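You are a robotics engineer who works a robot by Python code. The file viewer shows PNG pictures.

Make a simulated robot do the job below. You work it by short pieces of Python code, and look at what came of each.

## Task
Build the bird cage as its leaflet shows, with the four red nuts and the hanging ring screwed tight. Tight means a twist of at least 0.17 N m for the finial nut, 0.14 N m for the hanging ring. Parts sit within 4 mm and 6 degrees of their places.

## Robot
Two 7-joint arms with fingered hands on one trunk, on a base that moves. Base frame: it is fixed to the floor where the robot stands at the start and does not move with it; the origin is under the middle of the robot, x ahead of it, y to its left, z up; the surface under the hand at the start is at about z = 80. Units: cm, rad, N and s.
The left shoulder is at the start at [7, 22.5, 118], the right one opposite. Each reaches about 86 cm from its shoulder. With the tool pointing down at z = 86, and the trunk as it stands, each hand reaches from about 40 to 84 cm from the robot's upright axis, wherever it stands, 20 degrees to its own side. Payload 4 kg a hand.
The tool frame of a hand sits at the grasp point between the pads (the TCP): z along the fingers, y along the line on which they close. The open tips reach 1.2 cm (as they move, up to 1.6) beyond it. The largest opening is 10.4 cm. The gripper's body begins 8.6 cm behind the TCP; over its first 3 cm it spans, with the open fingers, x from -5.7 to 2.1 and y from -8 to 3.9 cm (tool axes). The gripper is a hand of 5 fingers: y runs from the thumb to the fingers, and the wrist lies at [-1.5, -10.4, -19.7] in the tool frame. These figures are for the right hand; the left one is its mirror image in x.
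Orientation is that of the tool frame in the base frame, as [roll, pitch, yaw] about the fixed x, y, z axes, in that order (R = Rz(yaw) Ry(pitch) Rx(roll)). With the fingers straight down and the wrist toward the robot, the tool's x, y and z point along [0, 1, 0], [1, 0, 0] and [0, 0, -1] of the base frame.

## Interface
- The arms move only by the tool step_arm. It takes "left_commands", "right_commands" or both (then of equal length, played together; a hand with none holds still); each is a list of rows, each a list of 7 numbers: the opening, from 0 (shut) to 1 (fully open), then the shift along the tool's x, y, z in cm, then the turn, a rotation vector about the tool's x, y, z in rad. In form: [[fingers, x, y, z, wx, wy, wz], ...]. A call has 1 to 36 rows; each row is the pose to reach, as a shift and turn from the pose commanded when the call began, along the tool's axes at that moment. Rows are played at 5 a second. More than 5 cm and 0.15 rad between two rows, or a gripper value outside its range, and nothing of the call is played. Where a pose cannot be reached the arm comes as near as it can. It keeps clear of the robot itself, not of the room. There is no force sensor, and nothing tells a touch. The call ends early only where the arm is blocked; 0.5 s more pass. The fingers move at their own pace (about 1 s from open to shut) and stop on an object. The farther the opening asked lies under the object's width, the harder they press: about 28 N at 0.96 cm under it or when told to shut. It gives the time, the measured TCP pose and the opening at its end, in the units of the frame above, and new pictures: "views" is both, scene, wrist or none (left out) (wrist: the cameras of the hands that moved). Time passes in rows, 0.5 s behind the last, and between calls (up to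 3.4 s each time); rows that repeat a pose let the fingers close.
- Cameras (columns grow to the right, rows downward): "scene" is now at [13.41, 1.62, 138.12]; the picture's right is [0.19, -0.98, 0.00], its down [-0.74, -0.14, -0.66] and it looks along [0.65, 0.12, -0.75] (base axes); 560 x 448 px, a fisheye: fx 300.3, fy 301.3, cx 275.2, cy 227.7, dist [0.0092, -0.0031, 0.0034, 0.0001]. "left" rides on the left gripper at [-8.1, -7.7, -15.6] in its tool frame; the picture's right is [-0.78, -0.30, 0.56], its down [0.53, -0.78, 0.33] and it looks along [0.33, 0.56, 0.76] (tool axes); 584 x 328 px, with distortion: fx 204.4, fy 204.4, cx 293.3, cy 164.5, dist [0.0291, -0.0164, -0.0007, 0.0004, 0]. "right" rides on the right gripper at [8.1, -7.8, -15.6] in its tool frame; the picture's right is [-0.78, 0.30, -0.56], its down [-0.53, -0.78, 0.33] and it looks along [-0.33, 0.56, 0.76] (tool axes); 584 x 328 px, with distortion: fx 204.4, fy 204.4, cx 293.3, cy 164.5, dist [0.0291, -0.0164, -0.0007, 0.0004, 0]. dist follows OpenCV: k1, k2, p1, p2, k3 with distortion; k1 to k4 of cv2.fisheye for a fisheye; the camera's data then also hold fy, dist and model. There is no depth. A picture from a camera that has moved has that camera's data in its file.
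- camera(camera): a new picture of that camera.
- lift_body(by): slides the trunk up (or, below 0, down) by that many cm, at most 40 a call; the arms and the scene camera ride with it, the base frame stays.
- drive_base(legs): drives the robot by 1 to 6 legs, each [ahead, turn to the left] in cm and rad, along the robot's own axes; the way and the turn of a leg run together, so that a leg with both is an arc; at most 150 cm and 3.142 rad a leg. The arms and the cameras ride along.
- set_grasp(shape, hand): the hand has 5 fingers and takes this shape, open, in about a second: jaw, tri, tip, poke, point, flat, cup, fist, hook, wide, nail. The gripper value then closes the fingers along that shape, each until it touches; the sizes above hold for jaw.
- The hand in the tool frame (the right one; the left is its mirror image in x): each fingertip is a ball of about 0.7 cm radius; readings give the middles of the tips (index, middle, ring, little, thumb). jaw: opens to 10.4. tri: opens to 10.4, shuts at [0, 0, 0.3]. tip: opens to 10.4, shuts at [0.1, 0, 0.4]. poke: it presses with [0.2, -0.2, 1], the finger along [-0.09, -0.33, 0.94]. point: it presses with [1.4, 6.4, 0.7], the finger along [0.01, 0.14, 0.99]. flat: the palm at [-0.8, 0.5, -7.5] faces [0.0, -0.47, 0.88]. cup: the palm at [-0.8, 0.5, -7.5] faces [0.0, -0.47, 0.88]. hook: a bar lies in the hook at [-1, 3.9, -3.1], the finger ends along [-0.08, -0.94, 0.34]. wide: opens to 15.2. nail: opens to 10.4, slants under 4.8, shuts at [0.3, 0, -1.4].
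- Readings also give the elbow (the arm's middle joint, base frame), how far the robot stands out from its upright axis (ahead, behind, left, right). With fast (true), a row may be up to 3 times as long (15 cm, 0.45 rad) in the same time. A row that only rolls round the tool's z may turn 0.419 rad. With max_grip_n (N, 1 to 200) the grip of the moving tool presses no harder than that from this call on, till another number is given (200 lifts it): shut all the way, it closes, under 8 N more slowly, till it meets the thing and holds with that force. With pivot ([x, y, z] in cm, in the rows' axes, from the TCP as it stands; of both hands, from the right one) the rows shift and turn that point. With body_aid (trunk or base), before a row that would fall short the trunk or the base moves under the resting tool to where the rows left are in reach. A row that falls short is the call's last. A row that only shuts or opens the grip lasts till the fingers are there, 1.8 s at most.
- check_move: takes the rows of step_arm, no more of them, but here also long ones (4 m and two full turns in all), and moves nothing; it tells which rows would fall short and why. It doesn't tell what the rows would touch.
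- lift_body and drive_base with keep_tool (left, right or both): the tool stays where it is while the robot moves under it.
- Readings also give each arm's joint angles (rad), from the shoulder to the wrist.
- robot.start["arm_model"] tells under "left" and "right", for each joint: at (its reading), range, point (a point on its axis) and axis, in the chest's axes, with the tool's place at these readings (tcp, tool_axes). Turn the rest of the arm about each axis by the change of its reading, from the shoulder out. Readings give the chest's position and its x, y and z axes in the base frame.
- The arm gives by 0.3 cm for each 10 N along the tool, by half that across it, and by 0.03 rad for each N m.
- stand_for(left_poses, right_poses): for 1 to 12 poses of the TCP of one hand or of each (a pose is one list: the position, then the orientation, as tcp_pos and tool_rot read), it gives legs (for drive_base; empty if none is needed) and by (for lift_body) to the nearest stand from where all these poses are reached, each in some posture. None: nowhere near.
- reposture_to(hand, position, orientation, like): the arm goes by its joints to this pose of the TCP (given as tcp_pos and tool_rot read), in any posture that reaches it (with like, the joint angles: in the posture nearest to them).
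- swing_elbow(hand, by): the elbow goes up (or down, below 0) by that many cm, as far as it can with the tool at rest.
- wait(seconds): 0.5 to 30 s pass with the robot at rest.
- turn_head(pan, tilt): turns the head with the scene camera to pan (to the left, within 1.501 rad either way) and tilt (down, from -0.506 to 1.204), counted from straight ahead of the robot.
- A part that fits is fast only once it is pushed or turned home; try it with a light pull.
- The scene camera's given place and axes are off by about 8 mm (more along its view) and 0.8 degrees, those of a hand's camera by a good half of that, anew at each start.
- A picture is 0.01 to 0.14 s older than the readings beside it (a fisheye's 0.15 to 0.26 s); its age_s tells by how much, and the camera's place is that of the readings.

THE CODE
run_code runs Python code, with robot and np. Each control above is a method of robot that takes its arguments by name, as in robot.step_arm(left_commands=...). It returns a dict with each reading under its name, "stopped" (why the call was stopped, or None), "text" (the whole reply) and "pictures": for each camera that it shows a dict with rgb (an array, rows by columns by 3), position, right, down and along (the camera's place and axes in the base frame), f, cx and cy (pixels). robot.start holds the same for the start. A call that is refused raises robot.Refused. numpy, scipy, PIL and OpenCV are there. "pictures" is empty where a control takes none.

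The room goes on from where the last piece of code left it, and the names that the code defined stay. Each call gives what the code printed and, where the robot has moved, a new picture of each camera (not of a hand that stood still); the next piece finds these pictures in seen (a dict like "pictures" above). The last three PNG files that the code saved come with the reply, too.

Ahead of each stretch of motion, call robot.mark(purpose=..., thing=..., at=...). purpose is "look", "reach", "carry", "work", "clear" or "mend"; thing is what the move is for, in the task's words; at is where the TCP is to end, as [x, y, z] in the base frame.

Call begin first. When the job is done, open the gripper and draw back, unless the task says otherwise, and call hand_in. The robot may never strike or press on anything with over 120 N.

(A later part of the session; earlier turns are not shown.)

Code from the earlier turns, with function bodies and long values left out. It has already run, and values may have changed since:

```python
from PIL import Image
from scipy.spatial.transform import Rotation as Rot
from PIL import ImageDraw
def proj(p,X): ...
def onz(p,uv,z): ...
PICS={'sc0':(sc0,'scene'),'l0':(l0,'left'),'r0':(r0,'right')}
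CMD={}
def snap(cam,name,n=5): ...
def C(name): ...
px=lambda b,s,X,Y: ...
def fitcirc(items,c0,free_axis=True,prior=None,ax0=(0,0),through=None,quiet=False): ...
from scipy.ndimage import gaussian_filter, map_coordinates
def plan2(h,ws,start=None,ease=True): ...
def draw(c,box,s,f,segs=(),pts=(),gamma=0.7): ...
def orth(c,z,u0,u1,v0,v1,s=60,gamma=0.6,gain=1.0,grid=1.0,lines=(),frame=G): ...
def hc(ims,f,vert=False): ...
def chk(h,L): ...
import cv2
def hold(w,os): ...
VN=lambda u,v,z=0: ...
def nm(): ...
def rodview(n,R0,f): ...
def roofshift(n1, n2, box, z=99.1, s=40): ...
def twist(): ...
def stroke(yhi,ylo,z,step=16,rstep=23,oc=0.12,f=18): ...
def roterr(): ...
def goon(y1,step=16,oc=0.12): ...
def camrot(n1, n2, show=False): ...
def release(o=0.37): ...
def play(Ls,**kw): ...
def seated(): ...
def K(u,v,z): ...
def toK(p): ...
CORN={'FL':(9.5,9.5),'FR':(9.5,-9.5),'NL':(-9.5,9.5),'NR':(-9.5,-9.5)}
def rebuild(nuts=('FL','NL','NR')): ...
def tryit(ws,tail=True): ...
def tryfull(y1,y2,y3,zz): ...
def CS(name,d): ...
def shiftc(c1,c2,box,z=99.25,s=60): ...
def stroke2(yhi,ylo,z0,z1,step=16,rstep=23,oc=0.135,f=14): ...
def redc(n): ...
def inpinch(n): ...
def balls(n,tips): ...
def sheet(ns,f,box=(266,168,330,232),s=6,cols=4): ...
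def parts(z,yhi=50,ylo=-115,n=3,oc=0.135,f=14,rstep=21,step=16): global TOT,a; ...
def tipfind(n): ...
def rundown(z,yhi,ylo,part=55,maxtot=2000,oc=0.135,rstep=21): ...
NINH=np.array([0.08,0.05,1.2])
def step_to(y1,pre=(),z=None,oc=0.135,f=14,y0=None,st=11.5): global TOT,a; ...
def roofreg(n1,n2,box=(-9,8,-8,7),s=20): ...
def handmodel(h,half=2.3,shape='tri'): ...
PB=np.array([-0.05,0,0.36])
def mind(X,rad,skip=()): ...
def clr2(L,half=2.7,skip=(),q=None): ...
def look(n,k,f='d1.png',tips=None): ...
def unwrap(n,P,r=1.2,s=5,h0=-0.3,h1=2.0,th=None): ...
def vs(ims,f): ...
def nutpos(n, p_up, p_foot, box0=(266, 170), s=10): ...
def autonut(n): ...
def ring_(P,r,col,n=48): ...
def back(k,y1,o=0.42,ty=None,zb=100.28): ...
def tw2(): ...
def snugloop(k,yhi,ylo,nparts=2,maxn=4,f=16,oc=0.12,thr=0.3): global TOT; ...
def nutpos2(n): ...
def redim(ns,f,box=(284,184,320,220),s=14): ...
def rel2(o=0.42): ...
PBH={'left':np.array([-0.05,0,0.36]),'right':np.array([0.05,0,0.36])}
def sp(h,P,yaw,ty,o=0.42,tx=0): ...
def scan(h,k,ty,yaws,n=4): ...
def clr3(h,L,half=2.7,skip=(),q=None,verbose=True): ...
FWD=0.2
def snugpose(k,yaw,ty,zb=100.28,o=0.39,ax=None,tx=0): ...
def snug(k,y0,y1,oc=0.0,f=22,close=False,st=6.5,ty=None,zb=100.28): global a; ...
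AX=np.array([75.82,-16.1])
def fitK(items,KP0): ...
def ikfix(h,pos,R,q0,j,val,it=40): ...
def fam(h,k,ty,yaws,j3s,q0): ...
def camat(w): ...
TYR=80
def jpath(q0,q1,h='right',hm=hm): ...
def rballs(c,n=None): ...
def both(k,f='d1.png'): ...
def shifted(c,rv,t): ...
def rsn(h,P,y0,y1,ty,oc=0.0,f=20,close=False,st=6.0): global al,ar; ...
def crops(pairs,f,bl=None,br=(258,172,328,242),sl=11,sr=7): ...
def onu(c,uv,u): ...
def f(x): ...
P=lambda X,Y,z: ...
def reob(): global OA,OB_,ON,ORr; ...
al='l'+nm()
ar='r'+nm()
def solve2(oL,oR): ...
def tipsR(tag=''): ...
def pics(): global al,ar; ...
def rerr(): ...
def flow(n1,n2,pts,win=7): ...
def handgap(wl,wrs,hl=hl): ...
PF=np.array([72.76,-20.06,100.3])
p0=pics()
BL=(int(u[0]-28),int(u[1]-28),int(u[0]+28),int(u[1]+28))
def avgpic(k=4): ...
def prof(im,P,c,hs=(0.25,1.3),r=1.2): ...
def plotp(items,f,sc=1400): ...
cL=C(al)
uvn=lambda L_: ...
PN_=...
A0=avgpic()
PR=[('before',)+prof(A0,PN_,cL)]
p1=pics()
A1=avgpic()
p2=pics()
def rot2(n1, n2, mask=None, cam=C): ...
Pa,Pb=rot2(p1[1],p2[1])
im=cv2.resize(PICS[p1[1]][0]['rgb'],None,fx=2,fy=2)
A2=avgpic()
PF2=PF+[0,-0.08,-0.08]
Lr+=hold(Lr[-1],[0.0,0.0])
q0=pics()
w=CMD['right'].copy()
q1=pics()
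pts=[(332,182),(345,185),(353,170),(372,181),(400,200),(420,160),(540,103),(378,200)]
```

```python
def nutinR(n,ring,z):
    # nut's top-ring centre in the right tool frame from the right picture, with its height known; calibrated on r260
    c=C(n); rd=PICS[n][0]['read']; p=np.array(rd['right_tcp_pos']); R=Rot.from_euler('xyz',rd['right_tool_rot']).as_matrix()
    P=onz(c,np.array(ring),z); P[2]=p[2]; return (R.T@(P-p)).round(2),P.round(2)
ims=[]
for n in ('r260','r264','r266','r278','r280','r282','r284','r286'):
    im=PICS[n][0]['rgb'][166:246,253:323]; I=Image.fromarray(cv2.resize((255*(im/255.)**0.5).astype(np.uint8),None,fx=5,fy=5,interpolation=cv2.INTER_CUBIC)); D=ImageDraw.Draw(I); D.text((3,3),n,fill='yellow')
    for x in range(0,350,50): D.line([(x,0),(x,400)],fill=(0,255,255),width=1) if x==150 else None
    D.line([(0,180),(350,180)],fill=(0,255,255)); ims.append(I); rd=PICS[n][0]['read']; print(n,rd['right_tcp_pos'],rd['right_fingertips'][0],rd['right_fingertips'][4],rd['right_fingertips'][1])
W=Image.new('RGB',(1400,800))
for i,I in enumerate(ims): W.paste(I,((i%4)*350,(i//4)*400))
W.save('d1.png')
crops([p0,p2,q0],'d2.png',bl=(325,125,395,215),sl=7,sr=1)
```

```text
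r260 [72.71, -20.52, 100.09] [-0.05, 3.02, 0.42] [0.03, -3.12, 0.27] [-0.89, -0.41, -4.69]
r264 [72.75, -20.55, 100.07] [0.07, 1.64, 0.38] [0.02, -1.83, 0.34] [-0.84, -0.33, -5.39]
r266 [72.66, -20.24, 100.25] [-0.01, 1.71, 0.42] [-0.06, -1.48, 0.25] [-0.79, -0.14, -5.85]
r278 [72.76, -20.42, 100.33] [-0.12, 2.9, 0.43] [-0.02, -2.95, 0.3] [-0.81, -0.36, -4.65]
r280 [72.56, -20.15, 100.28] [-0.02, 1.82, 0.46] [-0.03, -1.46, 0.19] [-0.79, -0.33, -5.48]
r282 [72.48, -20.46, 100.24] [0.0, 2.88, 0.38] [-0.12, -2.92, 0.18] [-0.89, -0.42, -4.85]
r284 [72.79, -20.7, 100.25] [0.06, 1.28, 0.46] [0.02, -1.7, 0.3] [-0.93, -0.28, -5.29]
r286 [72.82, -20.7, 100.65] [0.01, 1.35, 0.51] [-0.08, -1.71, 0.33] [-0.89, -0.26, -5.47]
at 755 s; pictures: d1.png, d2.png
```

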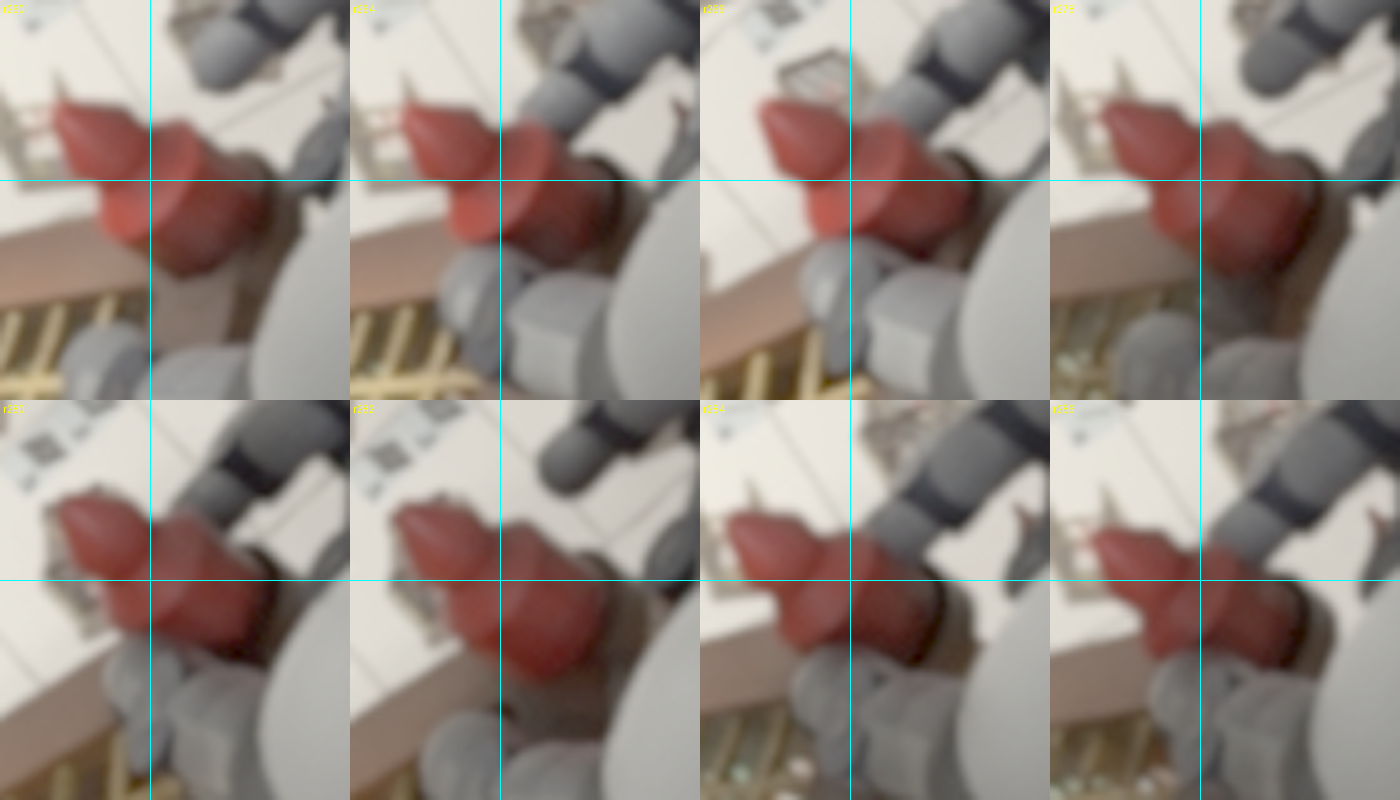

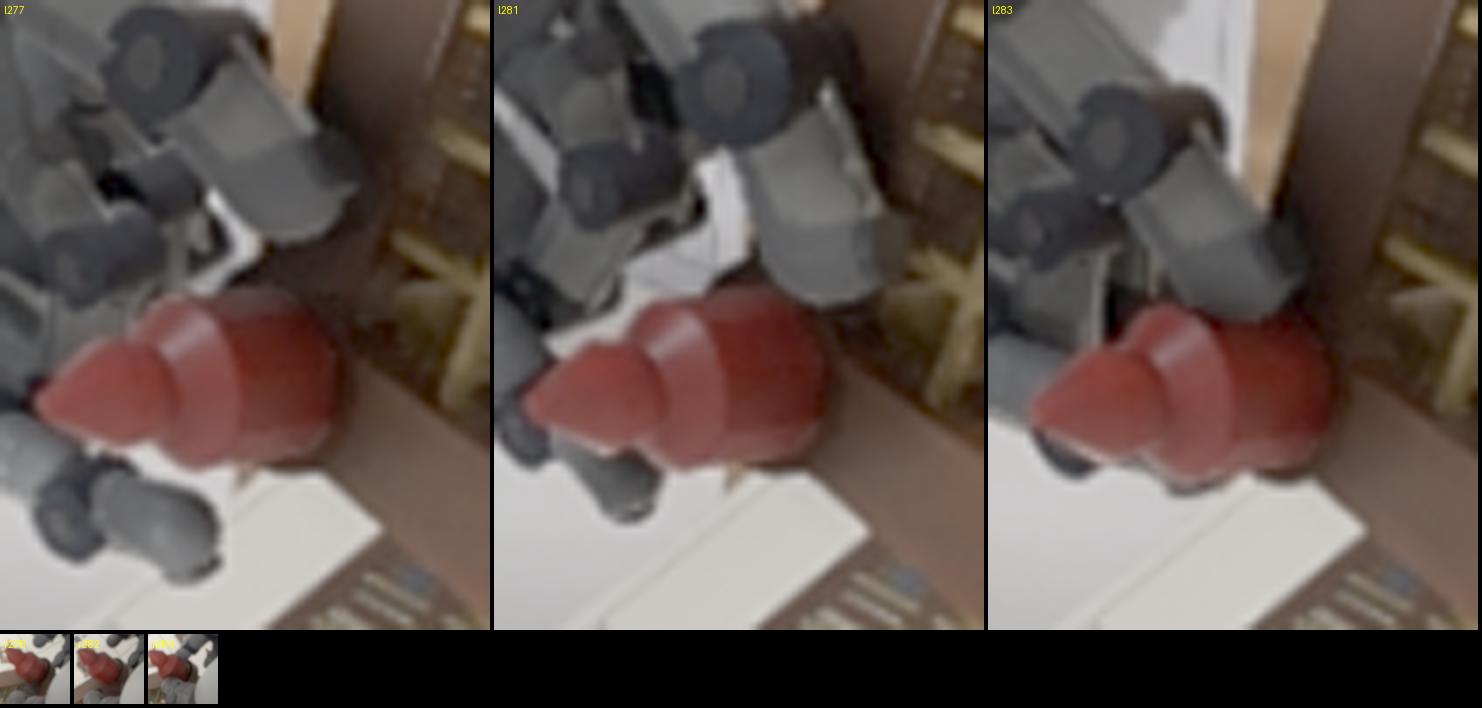

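```python
def nutshift(n0,n1):
    c=C(n0); pts=[(353,170),(348,168),(400,200),(395,195)]; fl=np.array(flow(n0,n1,pts,11)); zs=[101.2,101.3,99.3,99.3]
    return np.array([onz(c,np.array(p)+f_,z)-onz(c,np.array(p),z) for p,f_,z in zip(pts,fl,zs)])[:,:2].round(2)
print(nutshift('l277',al).tolist())
PF=np.array([72.76,-20.06,100.3])+np.r_[np.median(nutshift('l277',al),0),0]; print(PF)
w0=sp('right',PF,7,TYR,0.42)
Lr=hold(CMD['right'],[0.4])+plan2('right',[dict(p=w0[:3],yaw=7,o=0.42,n=3)],start=np.r_[CMD['right'][:6],0.4]); chk('right',Lr); print(handgap(CMD['left'],[w0])); clr3('right',Lr[1:],2.9,skip=('nutFR',))
```

```text
[[-1.31, 0.41], [-1.81, -0.23], [-0.06, 1.87], [0.05, 0.19]]
[ 72.08 -19.76 100.3 ]
every row is in reach
right fingertips at the last pose, as now bent (base frame): [[73.4, -19.5, 100.2], [72.5, -25.7, 100.4], [72.3, -26.8, 98.9], [72.3, -27.4, 97.9], [70.4, -20.0, 100.2]]
3.931116136374584
worst (1.5, 'roof_0', 2, [-0.0, -4.1, -2.2]) margin 0.36 ikerr 0.0 j6 [-0.8 -0.9 -1. ] dq 0.12 wrist-sh 60 q [ 1.27  0.24 -2.21  0.65 -2.46 -1.02 -0.79] elb [ 39. -41. 121.]
at 755 s; pictures: scene
```

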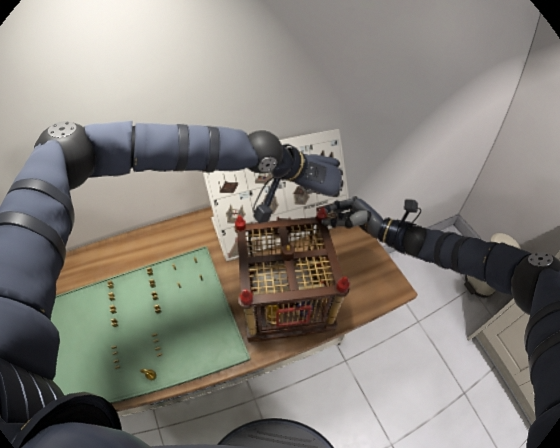

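```python
c=C('l277'); sh=onz(c,np.array([352.6,180.6]),101)-onz(c,np.array([352,179]),101); print(sh)
PF=np.array([72.76,-20.06,100.3])+np.r_[sh[:2],0]+[0,-0.05,0]; print(PF)
w0=sp('right',PF,6,TYR,0.42)
Lr=hold(CMD['right'],[0.4])+plan2('right',[dict(p=w0[:3],yaw=6,o=0.42,n=3)],start=np.r_[CMD['right'][:6],0.4])
robot.mark(purpose='work',thing='red nut',at=list(PF.round(2)))
play({'right':np.array(Lr)}); tipsR('open'); p3=pics()
def rsheet(ns,f):
    W=Image.new('RGB',(490*len(ns),560))
    for i,n in enumerate(ns):
        im=PICS[n][0]['rgb'][166:246,253:323]; I=Image.fromarray(cv2.resize((255*(im/255.)**0.5).astype(np.uint8),None,fx=7,fy=7,interpolation=cv2.INTER_CUBIC)); D=ImageDraw.Draw(I); D.text((3,3),n,fill='yellow')
        D.line([(210,0),(210,560)],fill=(0,255,255)); D.line([(0,252),(490,252)],fill=(0,255,255)); W.paste(I,(490*i,0))
    W.save(f)
rsheet(['r278','r282',ar],'d1.png'); crops([p0,p3],'d2.png',bl=(325,125,395,215),sl=7,sr=1)
```

```text
[0.1  0.14 0.  ]
[ 72.86 -19.97 100.3 ]
right t 756.8 cmd [ 72.89 -20.33 100.31   6.     0.    80.     0.42] | err [ 0.08  0.01 -0.  ] rot [ 0.12 -0.13  0.12] open 4.24 q [ 1.24  0.22 -2.17  0.59 -2.49 -1.03 -0.76] elb [38.97, -39.81, 119.71]
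open 756.8 [[0.02, 2.85, 0.41], [0.03, -2.95, 0.27]] gap 5.8 open 4.24 err [ 0.08  0.01 -0.  ]
at 757 s; pictures: scene, right, d1.png, d2.png
```

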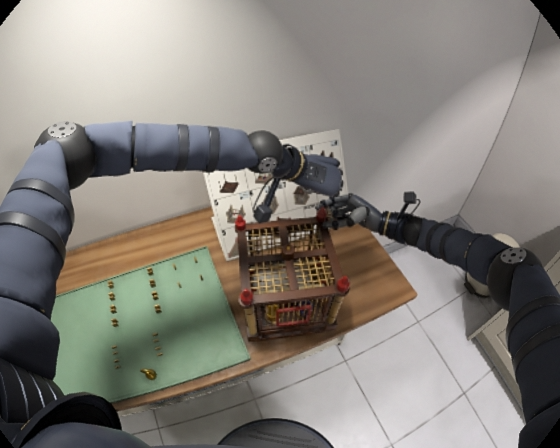

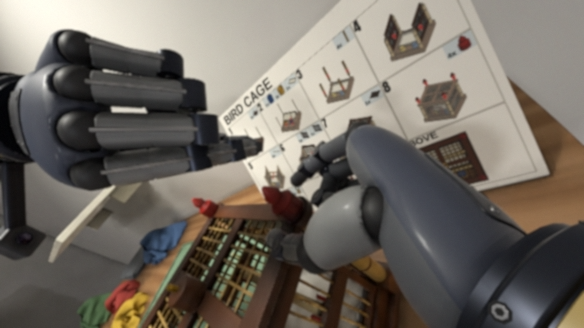

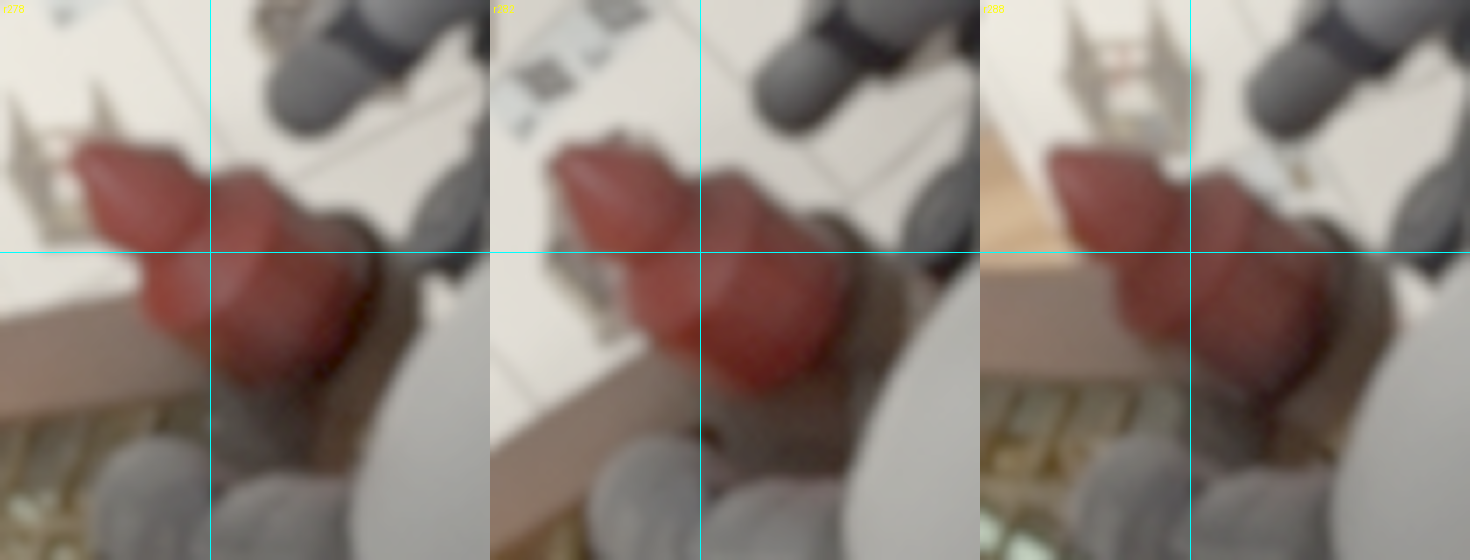

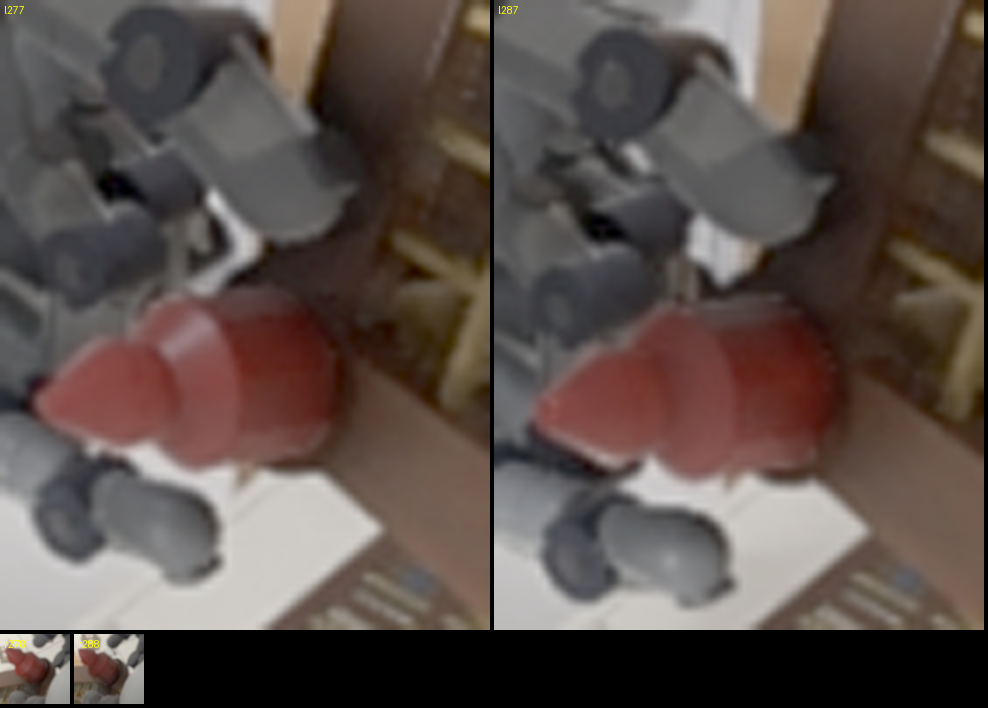

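```python
PN2=PN_+np.r_[sh[:2],0]; A3=avgpic(); PR=[PR[2],('before pulse',)+prof(A3,PN2,cL)]; plotp(PR,'d2.png')
play({'right':np.array(hold(CMD['right'],[0.0]))},max_grip_n=6); tipsR('6N'); p4=pics()
rsheet(['r264','r280',ar],'d1.png')
```

```text
right t 758.5 cmd [ 72.89 -20.33 100.31   6.     0.    80.     0.  ] | err [-0.   -0.07  0.06] rot [ 0.12 -0.13  0.01] open 1.76 q [ 1.24  0.23 -2.17  0.59 -2.49 -1.03 -0.77] elb [38.99, -39.76, 120.07]
6N 758.5 [[-0.02, 1.75, 0.44], [0.05, -1.75, 0.27]] gap 3.5 open 1.76 err [-0.   -0.07  0.06]
at 759 s; pictures: scene, right, d2.png, d1.png
```

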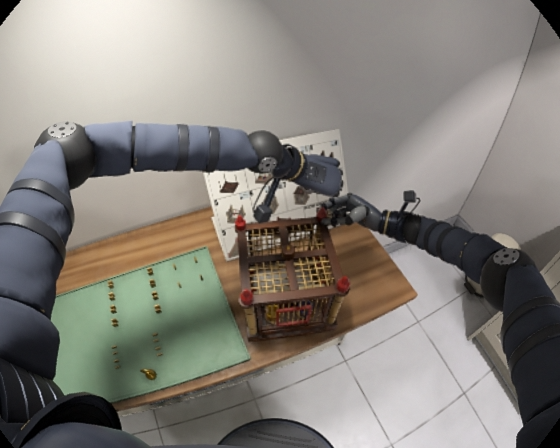

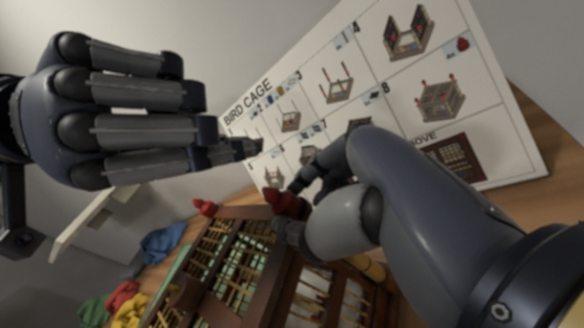

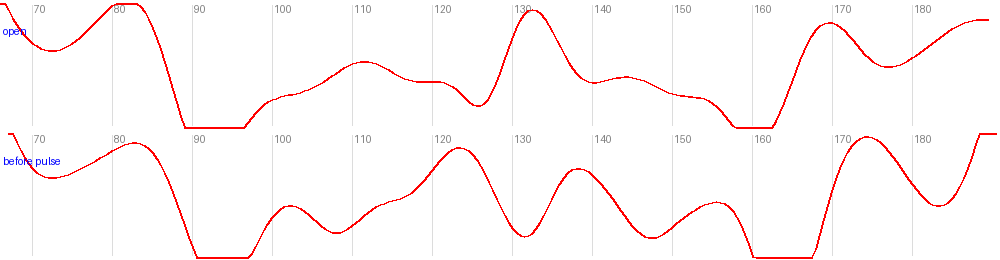

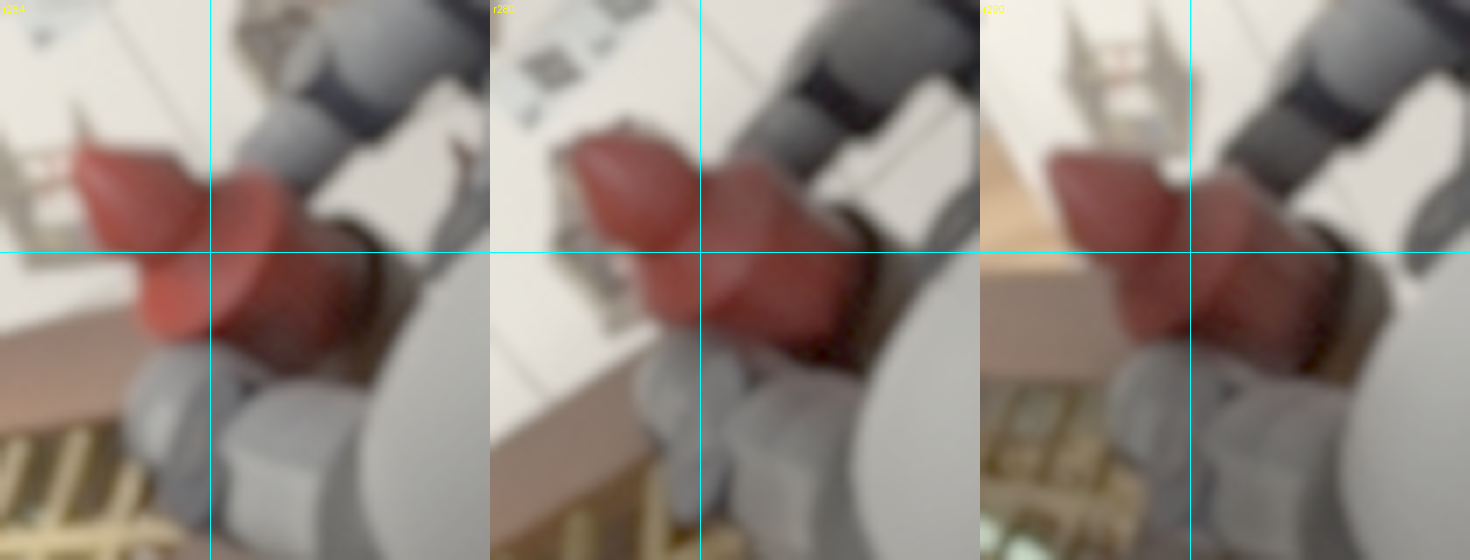

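```python
Lr=hold(CMD['right'],[0.0])+[sp('right',PF,y,TYR,0) for y in (-4,-16,-27)]; Lr+=hold(Lr[-1],[0.0,0.42])
play({'right':np.array(Lr)},max_grip_n=18,fast=True); tipsR('after'); p5=pics()
A4=avgpic(); PR.append(('after pulse',)+prof(A4,PN2,cL)); plotp(PR,'d1.png')
redim([p3[0],p5[0]],'d2.png',box=BL,s=11); rsheet([p3[1],ar],'d3.png')
```

```text
right t 760.7 cmd [ 72.69 -20.3  100.31 -27.     0.    80.     0.42] | err [ 0.07 -0.   -0.09] rot [-0.11  0.32 -0.02] open 4.33 q [ 0.83  0.54 -1.33  1.36 -1.64 -0.16 -2.18] elb [28.12, -46.61, 112.0]
after 760.7 [[-0.01, 2.92, 0.34], [0.11, -3.03, 0.29]] gap 5.95 open 4.33 err [ 0.07 -0.   -0.09]
at 761 s; pictures: scene, right, d1.png, d2.png, d3.png
```

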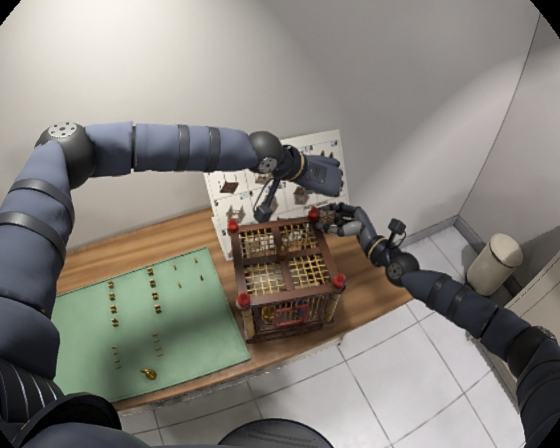

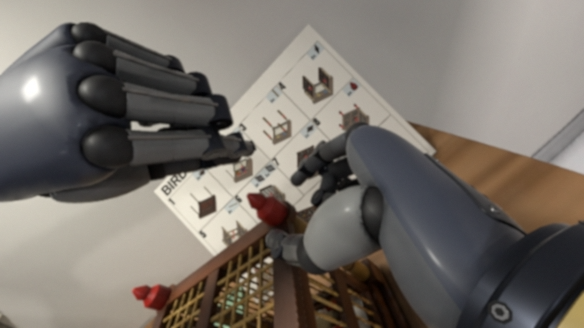

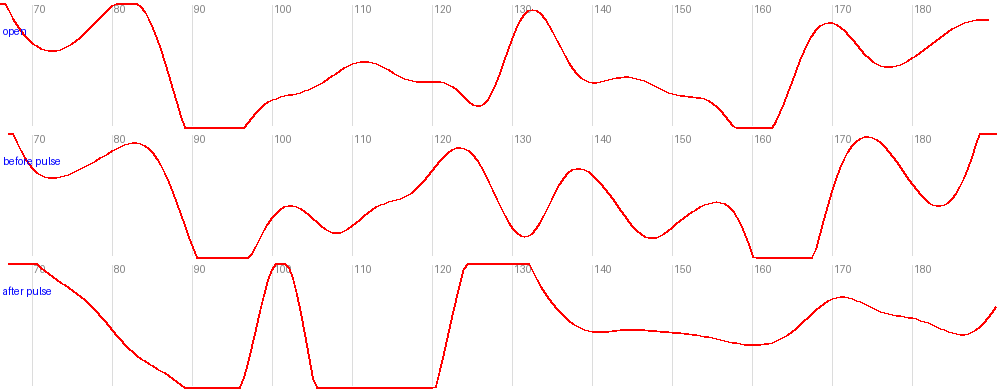

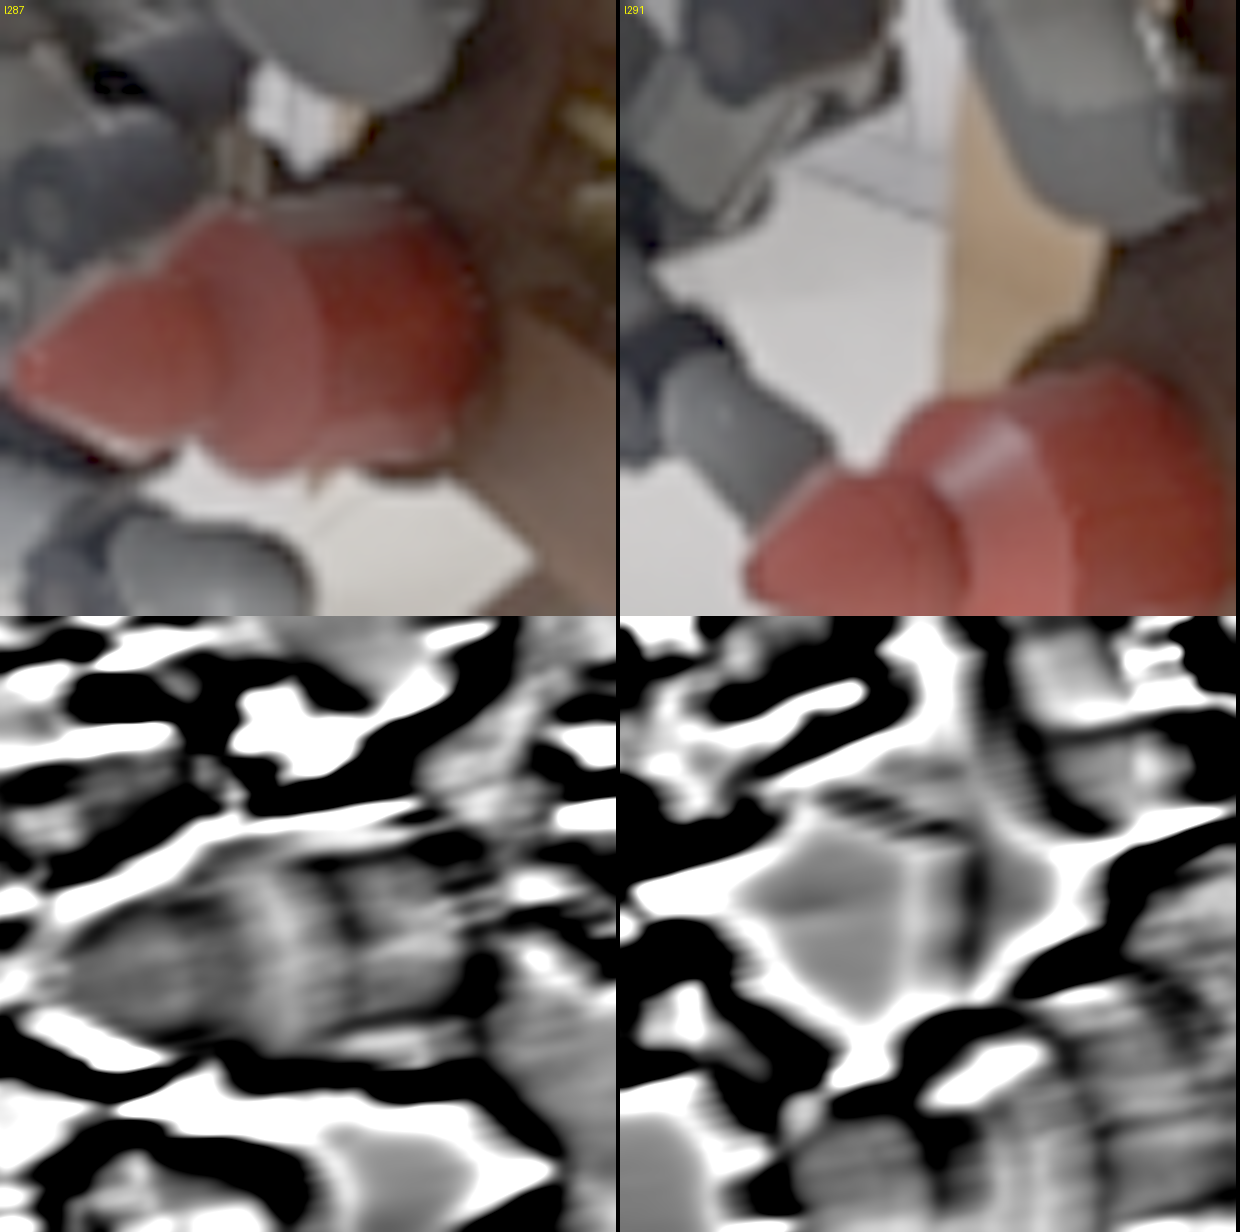

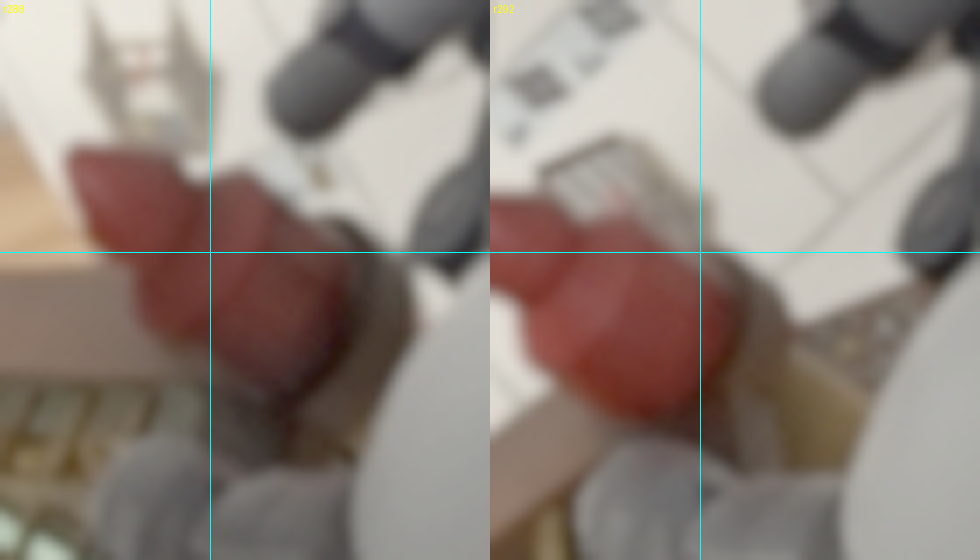

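```python
s_='s'+nm(); snap('scene',s_)
draw(C(s_),(190,170,380,350),5,'d1.png',[],[],gamma=0.7)
B2=(338,172,400,228); draw(C(al),B2,14,'d2.png',[],[],gamma=0.5)
hc([orth(C(n),99.3,-3,12,-12,3,45,0.55,1.3,1,frame=K) for n in ('l277',al)],'d3.png')
```

```text
at 761 s; pictures: d1.png, d2.png, d3.png
```

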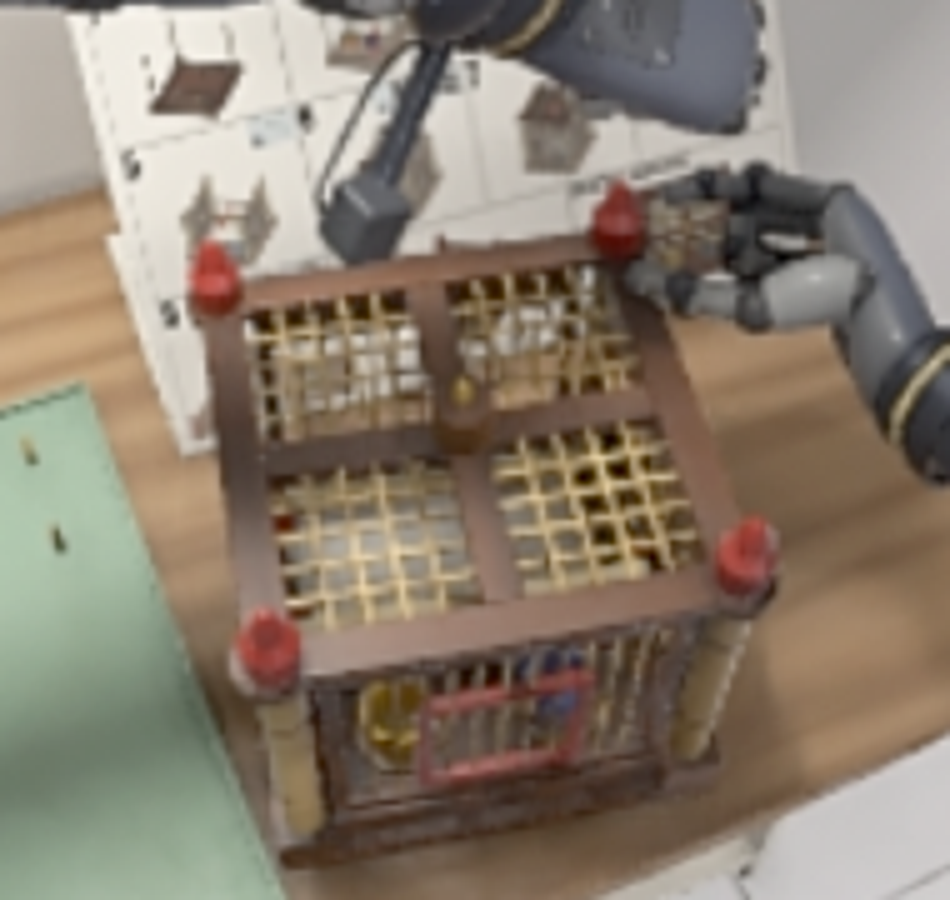

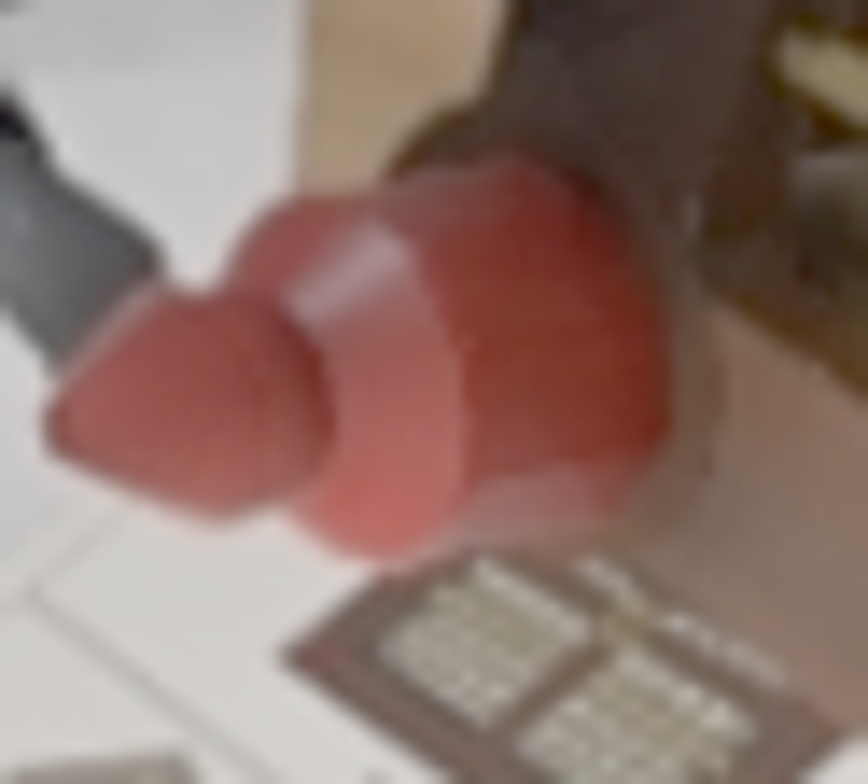

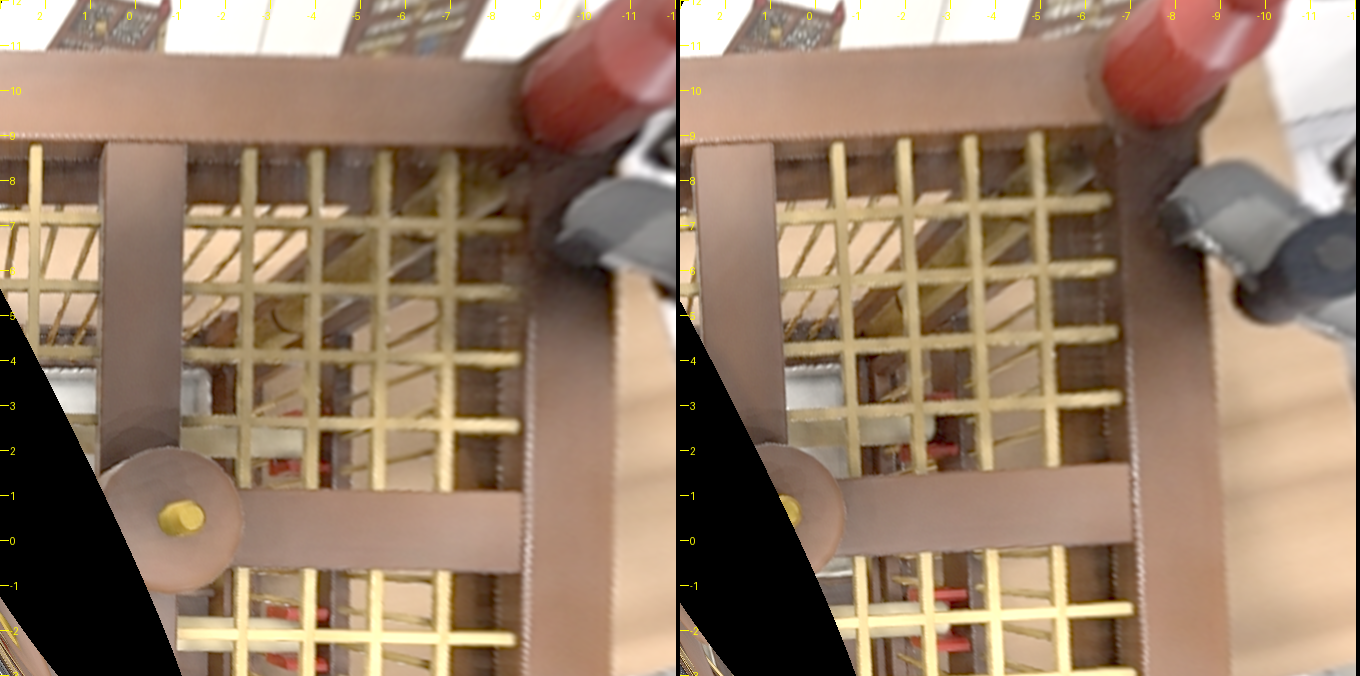

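```python
import inspect
P=lambda X,Y,z:onz(C(s_),px((190,170),5,X,Y),z)
print(CORN)
pts={'NL':(269,650),'NR':(747,560),'FR':(618,226),'FL':(216,283)}
for k,v in pts.items(): print(k,P(*v,100.9))
print(P(463,402,101.35))
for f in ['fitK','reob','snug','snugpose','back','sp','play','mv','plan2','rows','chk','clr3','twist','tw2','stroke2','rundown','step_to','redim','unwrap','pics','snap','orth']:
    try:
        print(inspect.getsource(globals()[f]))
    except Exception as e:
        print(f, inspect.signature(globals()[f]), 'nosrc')
```

```text
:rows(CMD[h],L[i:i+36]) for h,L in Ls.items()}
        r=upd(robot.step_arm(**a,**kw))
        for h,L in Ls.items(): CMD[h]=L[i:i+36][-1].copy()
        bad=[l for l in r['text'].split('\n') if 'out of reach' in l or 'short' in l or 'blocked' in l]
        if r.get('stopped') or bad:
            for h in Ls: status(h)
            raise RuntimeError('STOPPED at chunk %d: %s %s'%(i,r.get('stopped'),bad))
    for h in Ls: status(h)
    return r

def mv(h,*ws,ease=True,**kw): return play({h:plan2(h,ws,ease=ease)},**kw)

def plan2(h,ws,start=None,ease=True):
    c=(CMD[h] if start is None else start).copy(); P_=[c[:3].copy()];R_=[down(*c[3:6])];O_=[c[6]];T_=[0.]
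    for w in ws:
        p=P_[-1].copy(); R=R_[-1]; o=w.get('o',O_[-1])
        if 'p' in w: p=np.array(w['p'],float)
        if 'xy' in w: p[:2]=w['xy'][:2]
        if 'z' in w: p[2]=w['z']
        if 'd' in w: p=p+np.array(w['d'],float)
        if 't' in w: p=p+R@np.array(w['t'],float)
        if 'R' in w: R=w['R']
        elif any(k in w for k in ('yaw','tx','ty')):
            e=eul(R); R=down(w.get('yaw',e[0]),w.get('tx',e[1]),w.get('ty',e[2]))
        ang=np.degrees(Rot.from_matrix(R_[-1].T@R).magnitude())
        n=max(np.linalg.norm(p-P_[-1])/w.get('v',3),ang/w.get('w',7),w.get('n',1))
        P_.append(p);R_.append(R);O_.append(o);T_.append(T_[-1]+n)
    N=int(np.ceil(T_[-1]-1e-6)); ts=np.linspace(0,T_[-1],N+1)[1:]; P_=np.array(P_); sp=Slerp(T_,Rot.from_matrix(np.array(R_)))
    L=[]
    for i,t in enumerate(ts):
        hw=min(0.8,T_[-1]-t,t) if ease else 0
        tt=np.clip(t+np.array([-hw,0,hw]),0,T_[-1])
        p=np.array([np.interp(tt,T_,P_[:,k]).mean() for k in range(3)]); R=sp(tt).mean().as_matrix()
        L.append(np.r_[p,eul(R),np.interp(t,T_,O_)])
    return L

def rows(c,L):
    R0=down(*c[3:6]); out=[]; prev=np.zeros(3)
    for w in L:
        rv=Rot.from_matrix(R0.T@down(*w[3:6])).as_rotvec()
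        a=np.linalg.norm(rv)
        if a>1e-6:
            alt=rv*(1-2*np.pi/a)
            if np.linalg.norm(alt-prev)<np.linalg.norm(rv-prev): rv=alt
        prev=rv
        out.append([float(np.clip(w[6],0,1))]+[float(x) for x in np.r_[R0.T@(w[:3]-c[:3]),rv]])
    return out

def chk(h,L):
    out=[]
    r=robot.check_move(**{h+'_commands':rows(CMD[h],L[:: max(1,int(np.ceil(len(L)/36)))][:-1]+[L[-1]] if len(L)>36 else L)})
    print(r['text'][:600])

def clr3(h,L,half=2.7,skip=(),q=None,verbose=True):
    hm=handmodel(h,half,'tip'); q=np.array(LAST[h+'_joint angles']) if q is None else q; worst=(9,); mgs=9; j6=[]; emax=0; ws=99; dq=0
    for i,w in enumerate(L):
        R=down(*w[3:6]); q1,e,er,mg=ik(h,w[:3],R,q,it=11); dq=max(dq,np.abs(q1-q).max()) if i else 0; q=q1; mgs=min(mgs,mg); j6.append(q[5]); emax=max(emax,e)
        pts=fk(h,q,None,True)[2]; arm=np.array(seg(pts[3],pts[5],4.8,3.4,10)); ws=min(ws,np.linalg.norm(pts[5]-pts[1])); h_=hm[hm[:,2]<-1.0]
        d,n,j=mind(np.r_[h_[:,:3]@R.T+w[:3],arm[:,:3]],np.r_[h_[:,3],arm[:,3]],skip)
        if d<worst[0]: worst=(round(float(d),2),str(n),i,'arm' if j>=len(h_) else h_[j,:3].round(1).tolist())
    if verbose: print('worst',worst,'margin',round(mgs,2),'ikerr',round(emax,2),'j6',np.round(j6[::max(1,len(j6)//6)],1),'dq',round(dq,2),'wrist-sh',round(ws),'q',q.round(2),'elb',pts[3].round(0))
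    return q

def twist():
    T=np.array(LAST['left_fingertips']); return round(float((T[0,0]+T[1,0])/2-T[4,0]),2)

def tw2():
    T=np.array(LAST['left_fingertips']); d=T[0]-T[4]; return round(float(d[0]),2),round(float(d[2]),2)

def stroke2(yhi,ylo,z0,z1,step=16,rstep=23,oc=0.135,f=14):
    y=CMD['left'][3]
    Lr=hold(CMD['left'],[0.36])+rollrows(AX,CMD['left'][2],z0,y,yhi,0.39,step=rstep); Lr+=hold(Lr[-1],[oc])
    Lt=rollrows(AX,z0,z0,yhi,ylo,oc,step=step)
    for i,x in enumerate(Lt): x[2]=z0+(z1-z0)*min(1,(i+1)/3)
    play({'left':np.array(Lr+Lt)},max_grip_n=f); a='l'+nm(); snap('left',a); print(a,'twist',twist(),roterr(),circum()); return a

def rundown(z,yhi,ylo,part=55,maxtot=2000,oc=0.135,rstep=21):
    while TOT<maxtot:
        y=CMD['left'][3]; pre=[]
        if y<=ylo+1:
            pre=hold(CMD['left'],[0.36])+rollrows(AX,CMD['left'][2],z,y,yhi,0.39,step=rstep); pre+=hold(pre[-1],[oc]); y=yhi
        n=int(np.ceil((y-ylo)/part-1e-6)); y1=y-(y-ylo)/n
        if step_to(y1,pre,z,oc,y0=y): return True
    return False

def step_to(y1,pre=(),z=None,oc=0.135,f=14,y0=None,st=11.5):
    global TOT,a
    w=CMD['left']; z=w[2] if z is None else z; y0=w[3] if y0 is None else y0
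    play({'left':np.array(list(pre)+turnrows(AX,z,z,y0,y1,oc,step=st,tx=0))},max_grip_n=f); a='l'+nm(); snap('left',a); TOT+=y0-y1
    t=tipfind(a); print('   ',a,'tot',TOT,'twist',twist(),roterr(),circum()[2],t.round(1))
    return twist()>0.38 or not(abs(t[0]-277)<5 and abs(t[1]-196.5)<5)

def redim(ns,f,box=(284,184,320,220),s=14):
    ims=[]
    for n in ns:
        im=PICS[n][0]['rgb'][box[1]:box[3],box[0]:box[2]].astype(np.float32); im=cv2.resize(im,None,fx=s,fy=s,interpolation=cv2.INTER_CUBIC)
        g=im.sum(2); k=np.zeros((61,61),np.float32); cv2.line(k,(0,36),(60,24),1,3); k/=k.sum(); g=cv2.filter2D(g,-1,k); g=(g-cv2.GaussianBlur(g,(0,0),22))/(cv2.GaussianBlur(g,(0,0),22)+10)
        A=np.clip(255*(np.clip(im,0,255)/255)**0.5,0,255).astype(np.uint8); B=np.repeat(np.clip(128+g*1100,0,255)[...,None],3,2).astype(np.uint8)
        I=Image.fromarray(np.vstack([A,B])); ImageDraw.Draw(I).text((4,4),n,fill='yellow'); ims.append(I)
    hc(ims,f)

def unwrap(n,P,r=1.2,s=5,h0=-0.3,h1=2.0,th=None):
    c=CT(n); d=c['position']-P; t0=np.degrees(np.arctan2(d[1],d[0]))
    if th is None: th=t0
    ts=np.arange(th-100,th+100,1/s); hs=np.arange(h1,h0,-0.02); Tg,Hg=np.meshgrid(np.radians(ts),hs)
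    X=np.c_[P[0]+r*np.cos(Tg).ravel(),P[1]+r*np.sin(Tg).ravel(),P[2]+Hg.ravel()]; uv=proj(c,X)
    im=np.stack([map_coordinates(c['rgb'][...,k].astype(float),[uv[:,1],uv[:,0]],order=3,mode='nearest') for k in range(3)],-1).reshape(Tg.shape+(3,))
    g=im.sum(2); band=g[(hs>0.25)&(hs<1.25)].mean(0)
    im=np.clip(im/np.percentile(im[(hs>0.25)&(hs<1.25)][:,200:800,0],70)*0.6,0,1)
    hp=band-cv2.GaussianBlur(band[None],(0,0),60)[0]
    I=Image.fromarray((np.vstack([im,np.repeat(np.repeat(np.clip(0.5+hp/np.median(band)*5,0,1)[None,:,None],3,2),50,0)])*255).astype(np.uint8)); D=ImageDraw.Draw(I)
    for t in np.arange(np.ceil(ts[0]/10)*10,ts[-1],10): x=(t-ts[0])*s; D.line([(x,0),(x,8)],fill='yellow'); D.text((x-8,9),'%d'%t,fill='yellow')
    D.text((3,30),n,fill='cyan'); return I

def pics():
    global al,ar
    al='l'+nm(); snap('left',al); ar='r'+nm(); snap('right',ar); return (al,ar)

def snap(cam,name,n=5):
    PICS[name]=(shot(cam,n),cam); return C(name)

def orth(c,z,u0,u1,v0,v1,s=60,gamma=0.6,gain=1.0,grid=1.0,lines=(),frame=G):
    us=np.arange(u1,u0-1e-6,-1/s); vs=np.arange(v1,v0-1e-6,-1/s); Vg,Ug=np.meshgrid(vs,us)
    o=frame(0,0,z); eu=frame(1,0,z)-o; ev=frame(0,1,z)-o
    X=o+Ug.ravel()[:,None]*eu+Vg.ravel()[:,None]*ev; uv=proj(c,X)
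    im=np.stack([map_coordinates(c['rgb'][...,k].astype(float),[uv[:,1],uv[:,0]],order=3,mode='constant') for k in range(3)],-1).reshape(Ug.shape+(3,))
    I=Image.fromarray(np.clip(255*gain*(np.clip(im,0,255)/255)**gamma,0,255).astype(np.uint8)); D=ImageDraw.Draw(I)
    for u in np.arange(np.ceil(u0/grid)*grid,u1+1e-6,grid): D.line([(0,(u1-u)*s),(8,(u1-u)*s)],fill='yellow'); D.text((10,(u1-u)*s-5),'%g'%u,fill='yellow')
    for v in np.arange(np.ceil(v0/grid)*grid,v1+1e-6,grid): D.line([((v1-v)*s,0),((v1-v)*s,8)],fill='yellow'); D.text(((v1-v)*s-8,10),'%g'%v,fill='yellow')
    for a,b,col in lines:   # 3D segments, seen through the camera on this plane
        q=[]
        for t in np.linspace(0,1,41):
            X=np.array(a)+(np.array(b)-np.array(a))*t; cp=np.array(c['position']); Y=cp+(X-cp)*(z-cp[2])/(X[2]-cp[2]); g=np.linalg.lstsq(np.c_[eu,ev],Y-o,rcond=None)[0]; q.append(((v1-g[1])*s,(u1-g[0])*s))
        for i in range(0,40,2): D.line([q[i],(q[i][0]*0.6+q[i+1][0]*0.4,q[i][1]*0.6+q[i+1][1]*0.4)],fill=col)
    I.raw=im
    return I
at 761 s; pictures: none, as the robot has not moved
```

```python
print(CORN)
for k,v in pts.items(): print(k,P(*v,100.9))
print(P(463,402,101.35))
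print(PB,PBH,FWD,AX,NINH)
```

```text
{'FL': (9.5, 9.5), 'FR': (9.5, -9.5), 'NL': (-9.5, 9.5), 'NR': (-9.5, -9.5)}
NL [ 52.67  -0.77 100.9 ]
NR [ 54.49 -19.6  100.9 ]
FR [ 73.04 -17.9  100.9 ]
FL [ 71.49   0.85 100.9 ]
[ 63.25  -9.37 101.35]
[-0.05  0.    0.36] {'left': array([-0.05,  0.  ,  0.36]), 'right': array([0.05, 0.  , 0.36])} 0.2 [ 75.82 -16.1 ] [0.08 0.05 1.2 ]
at 761 s; pictures: none, as the robot has not moved
```

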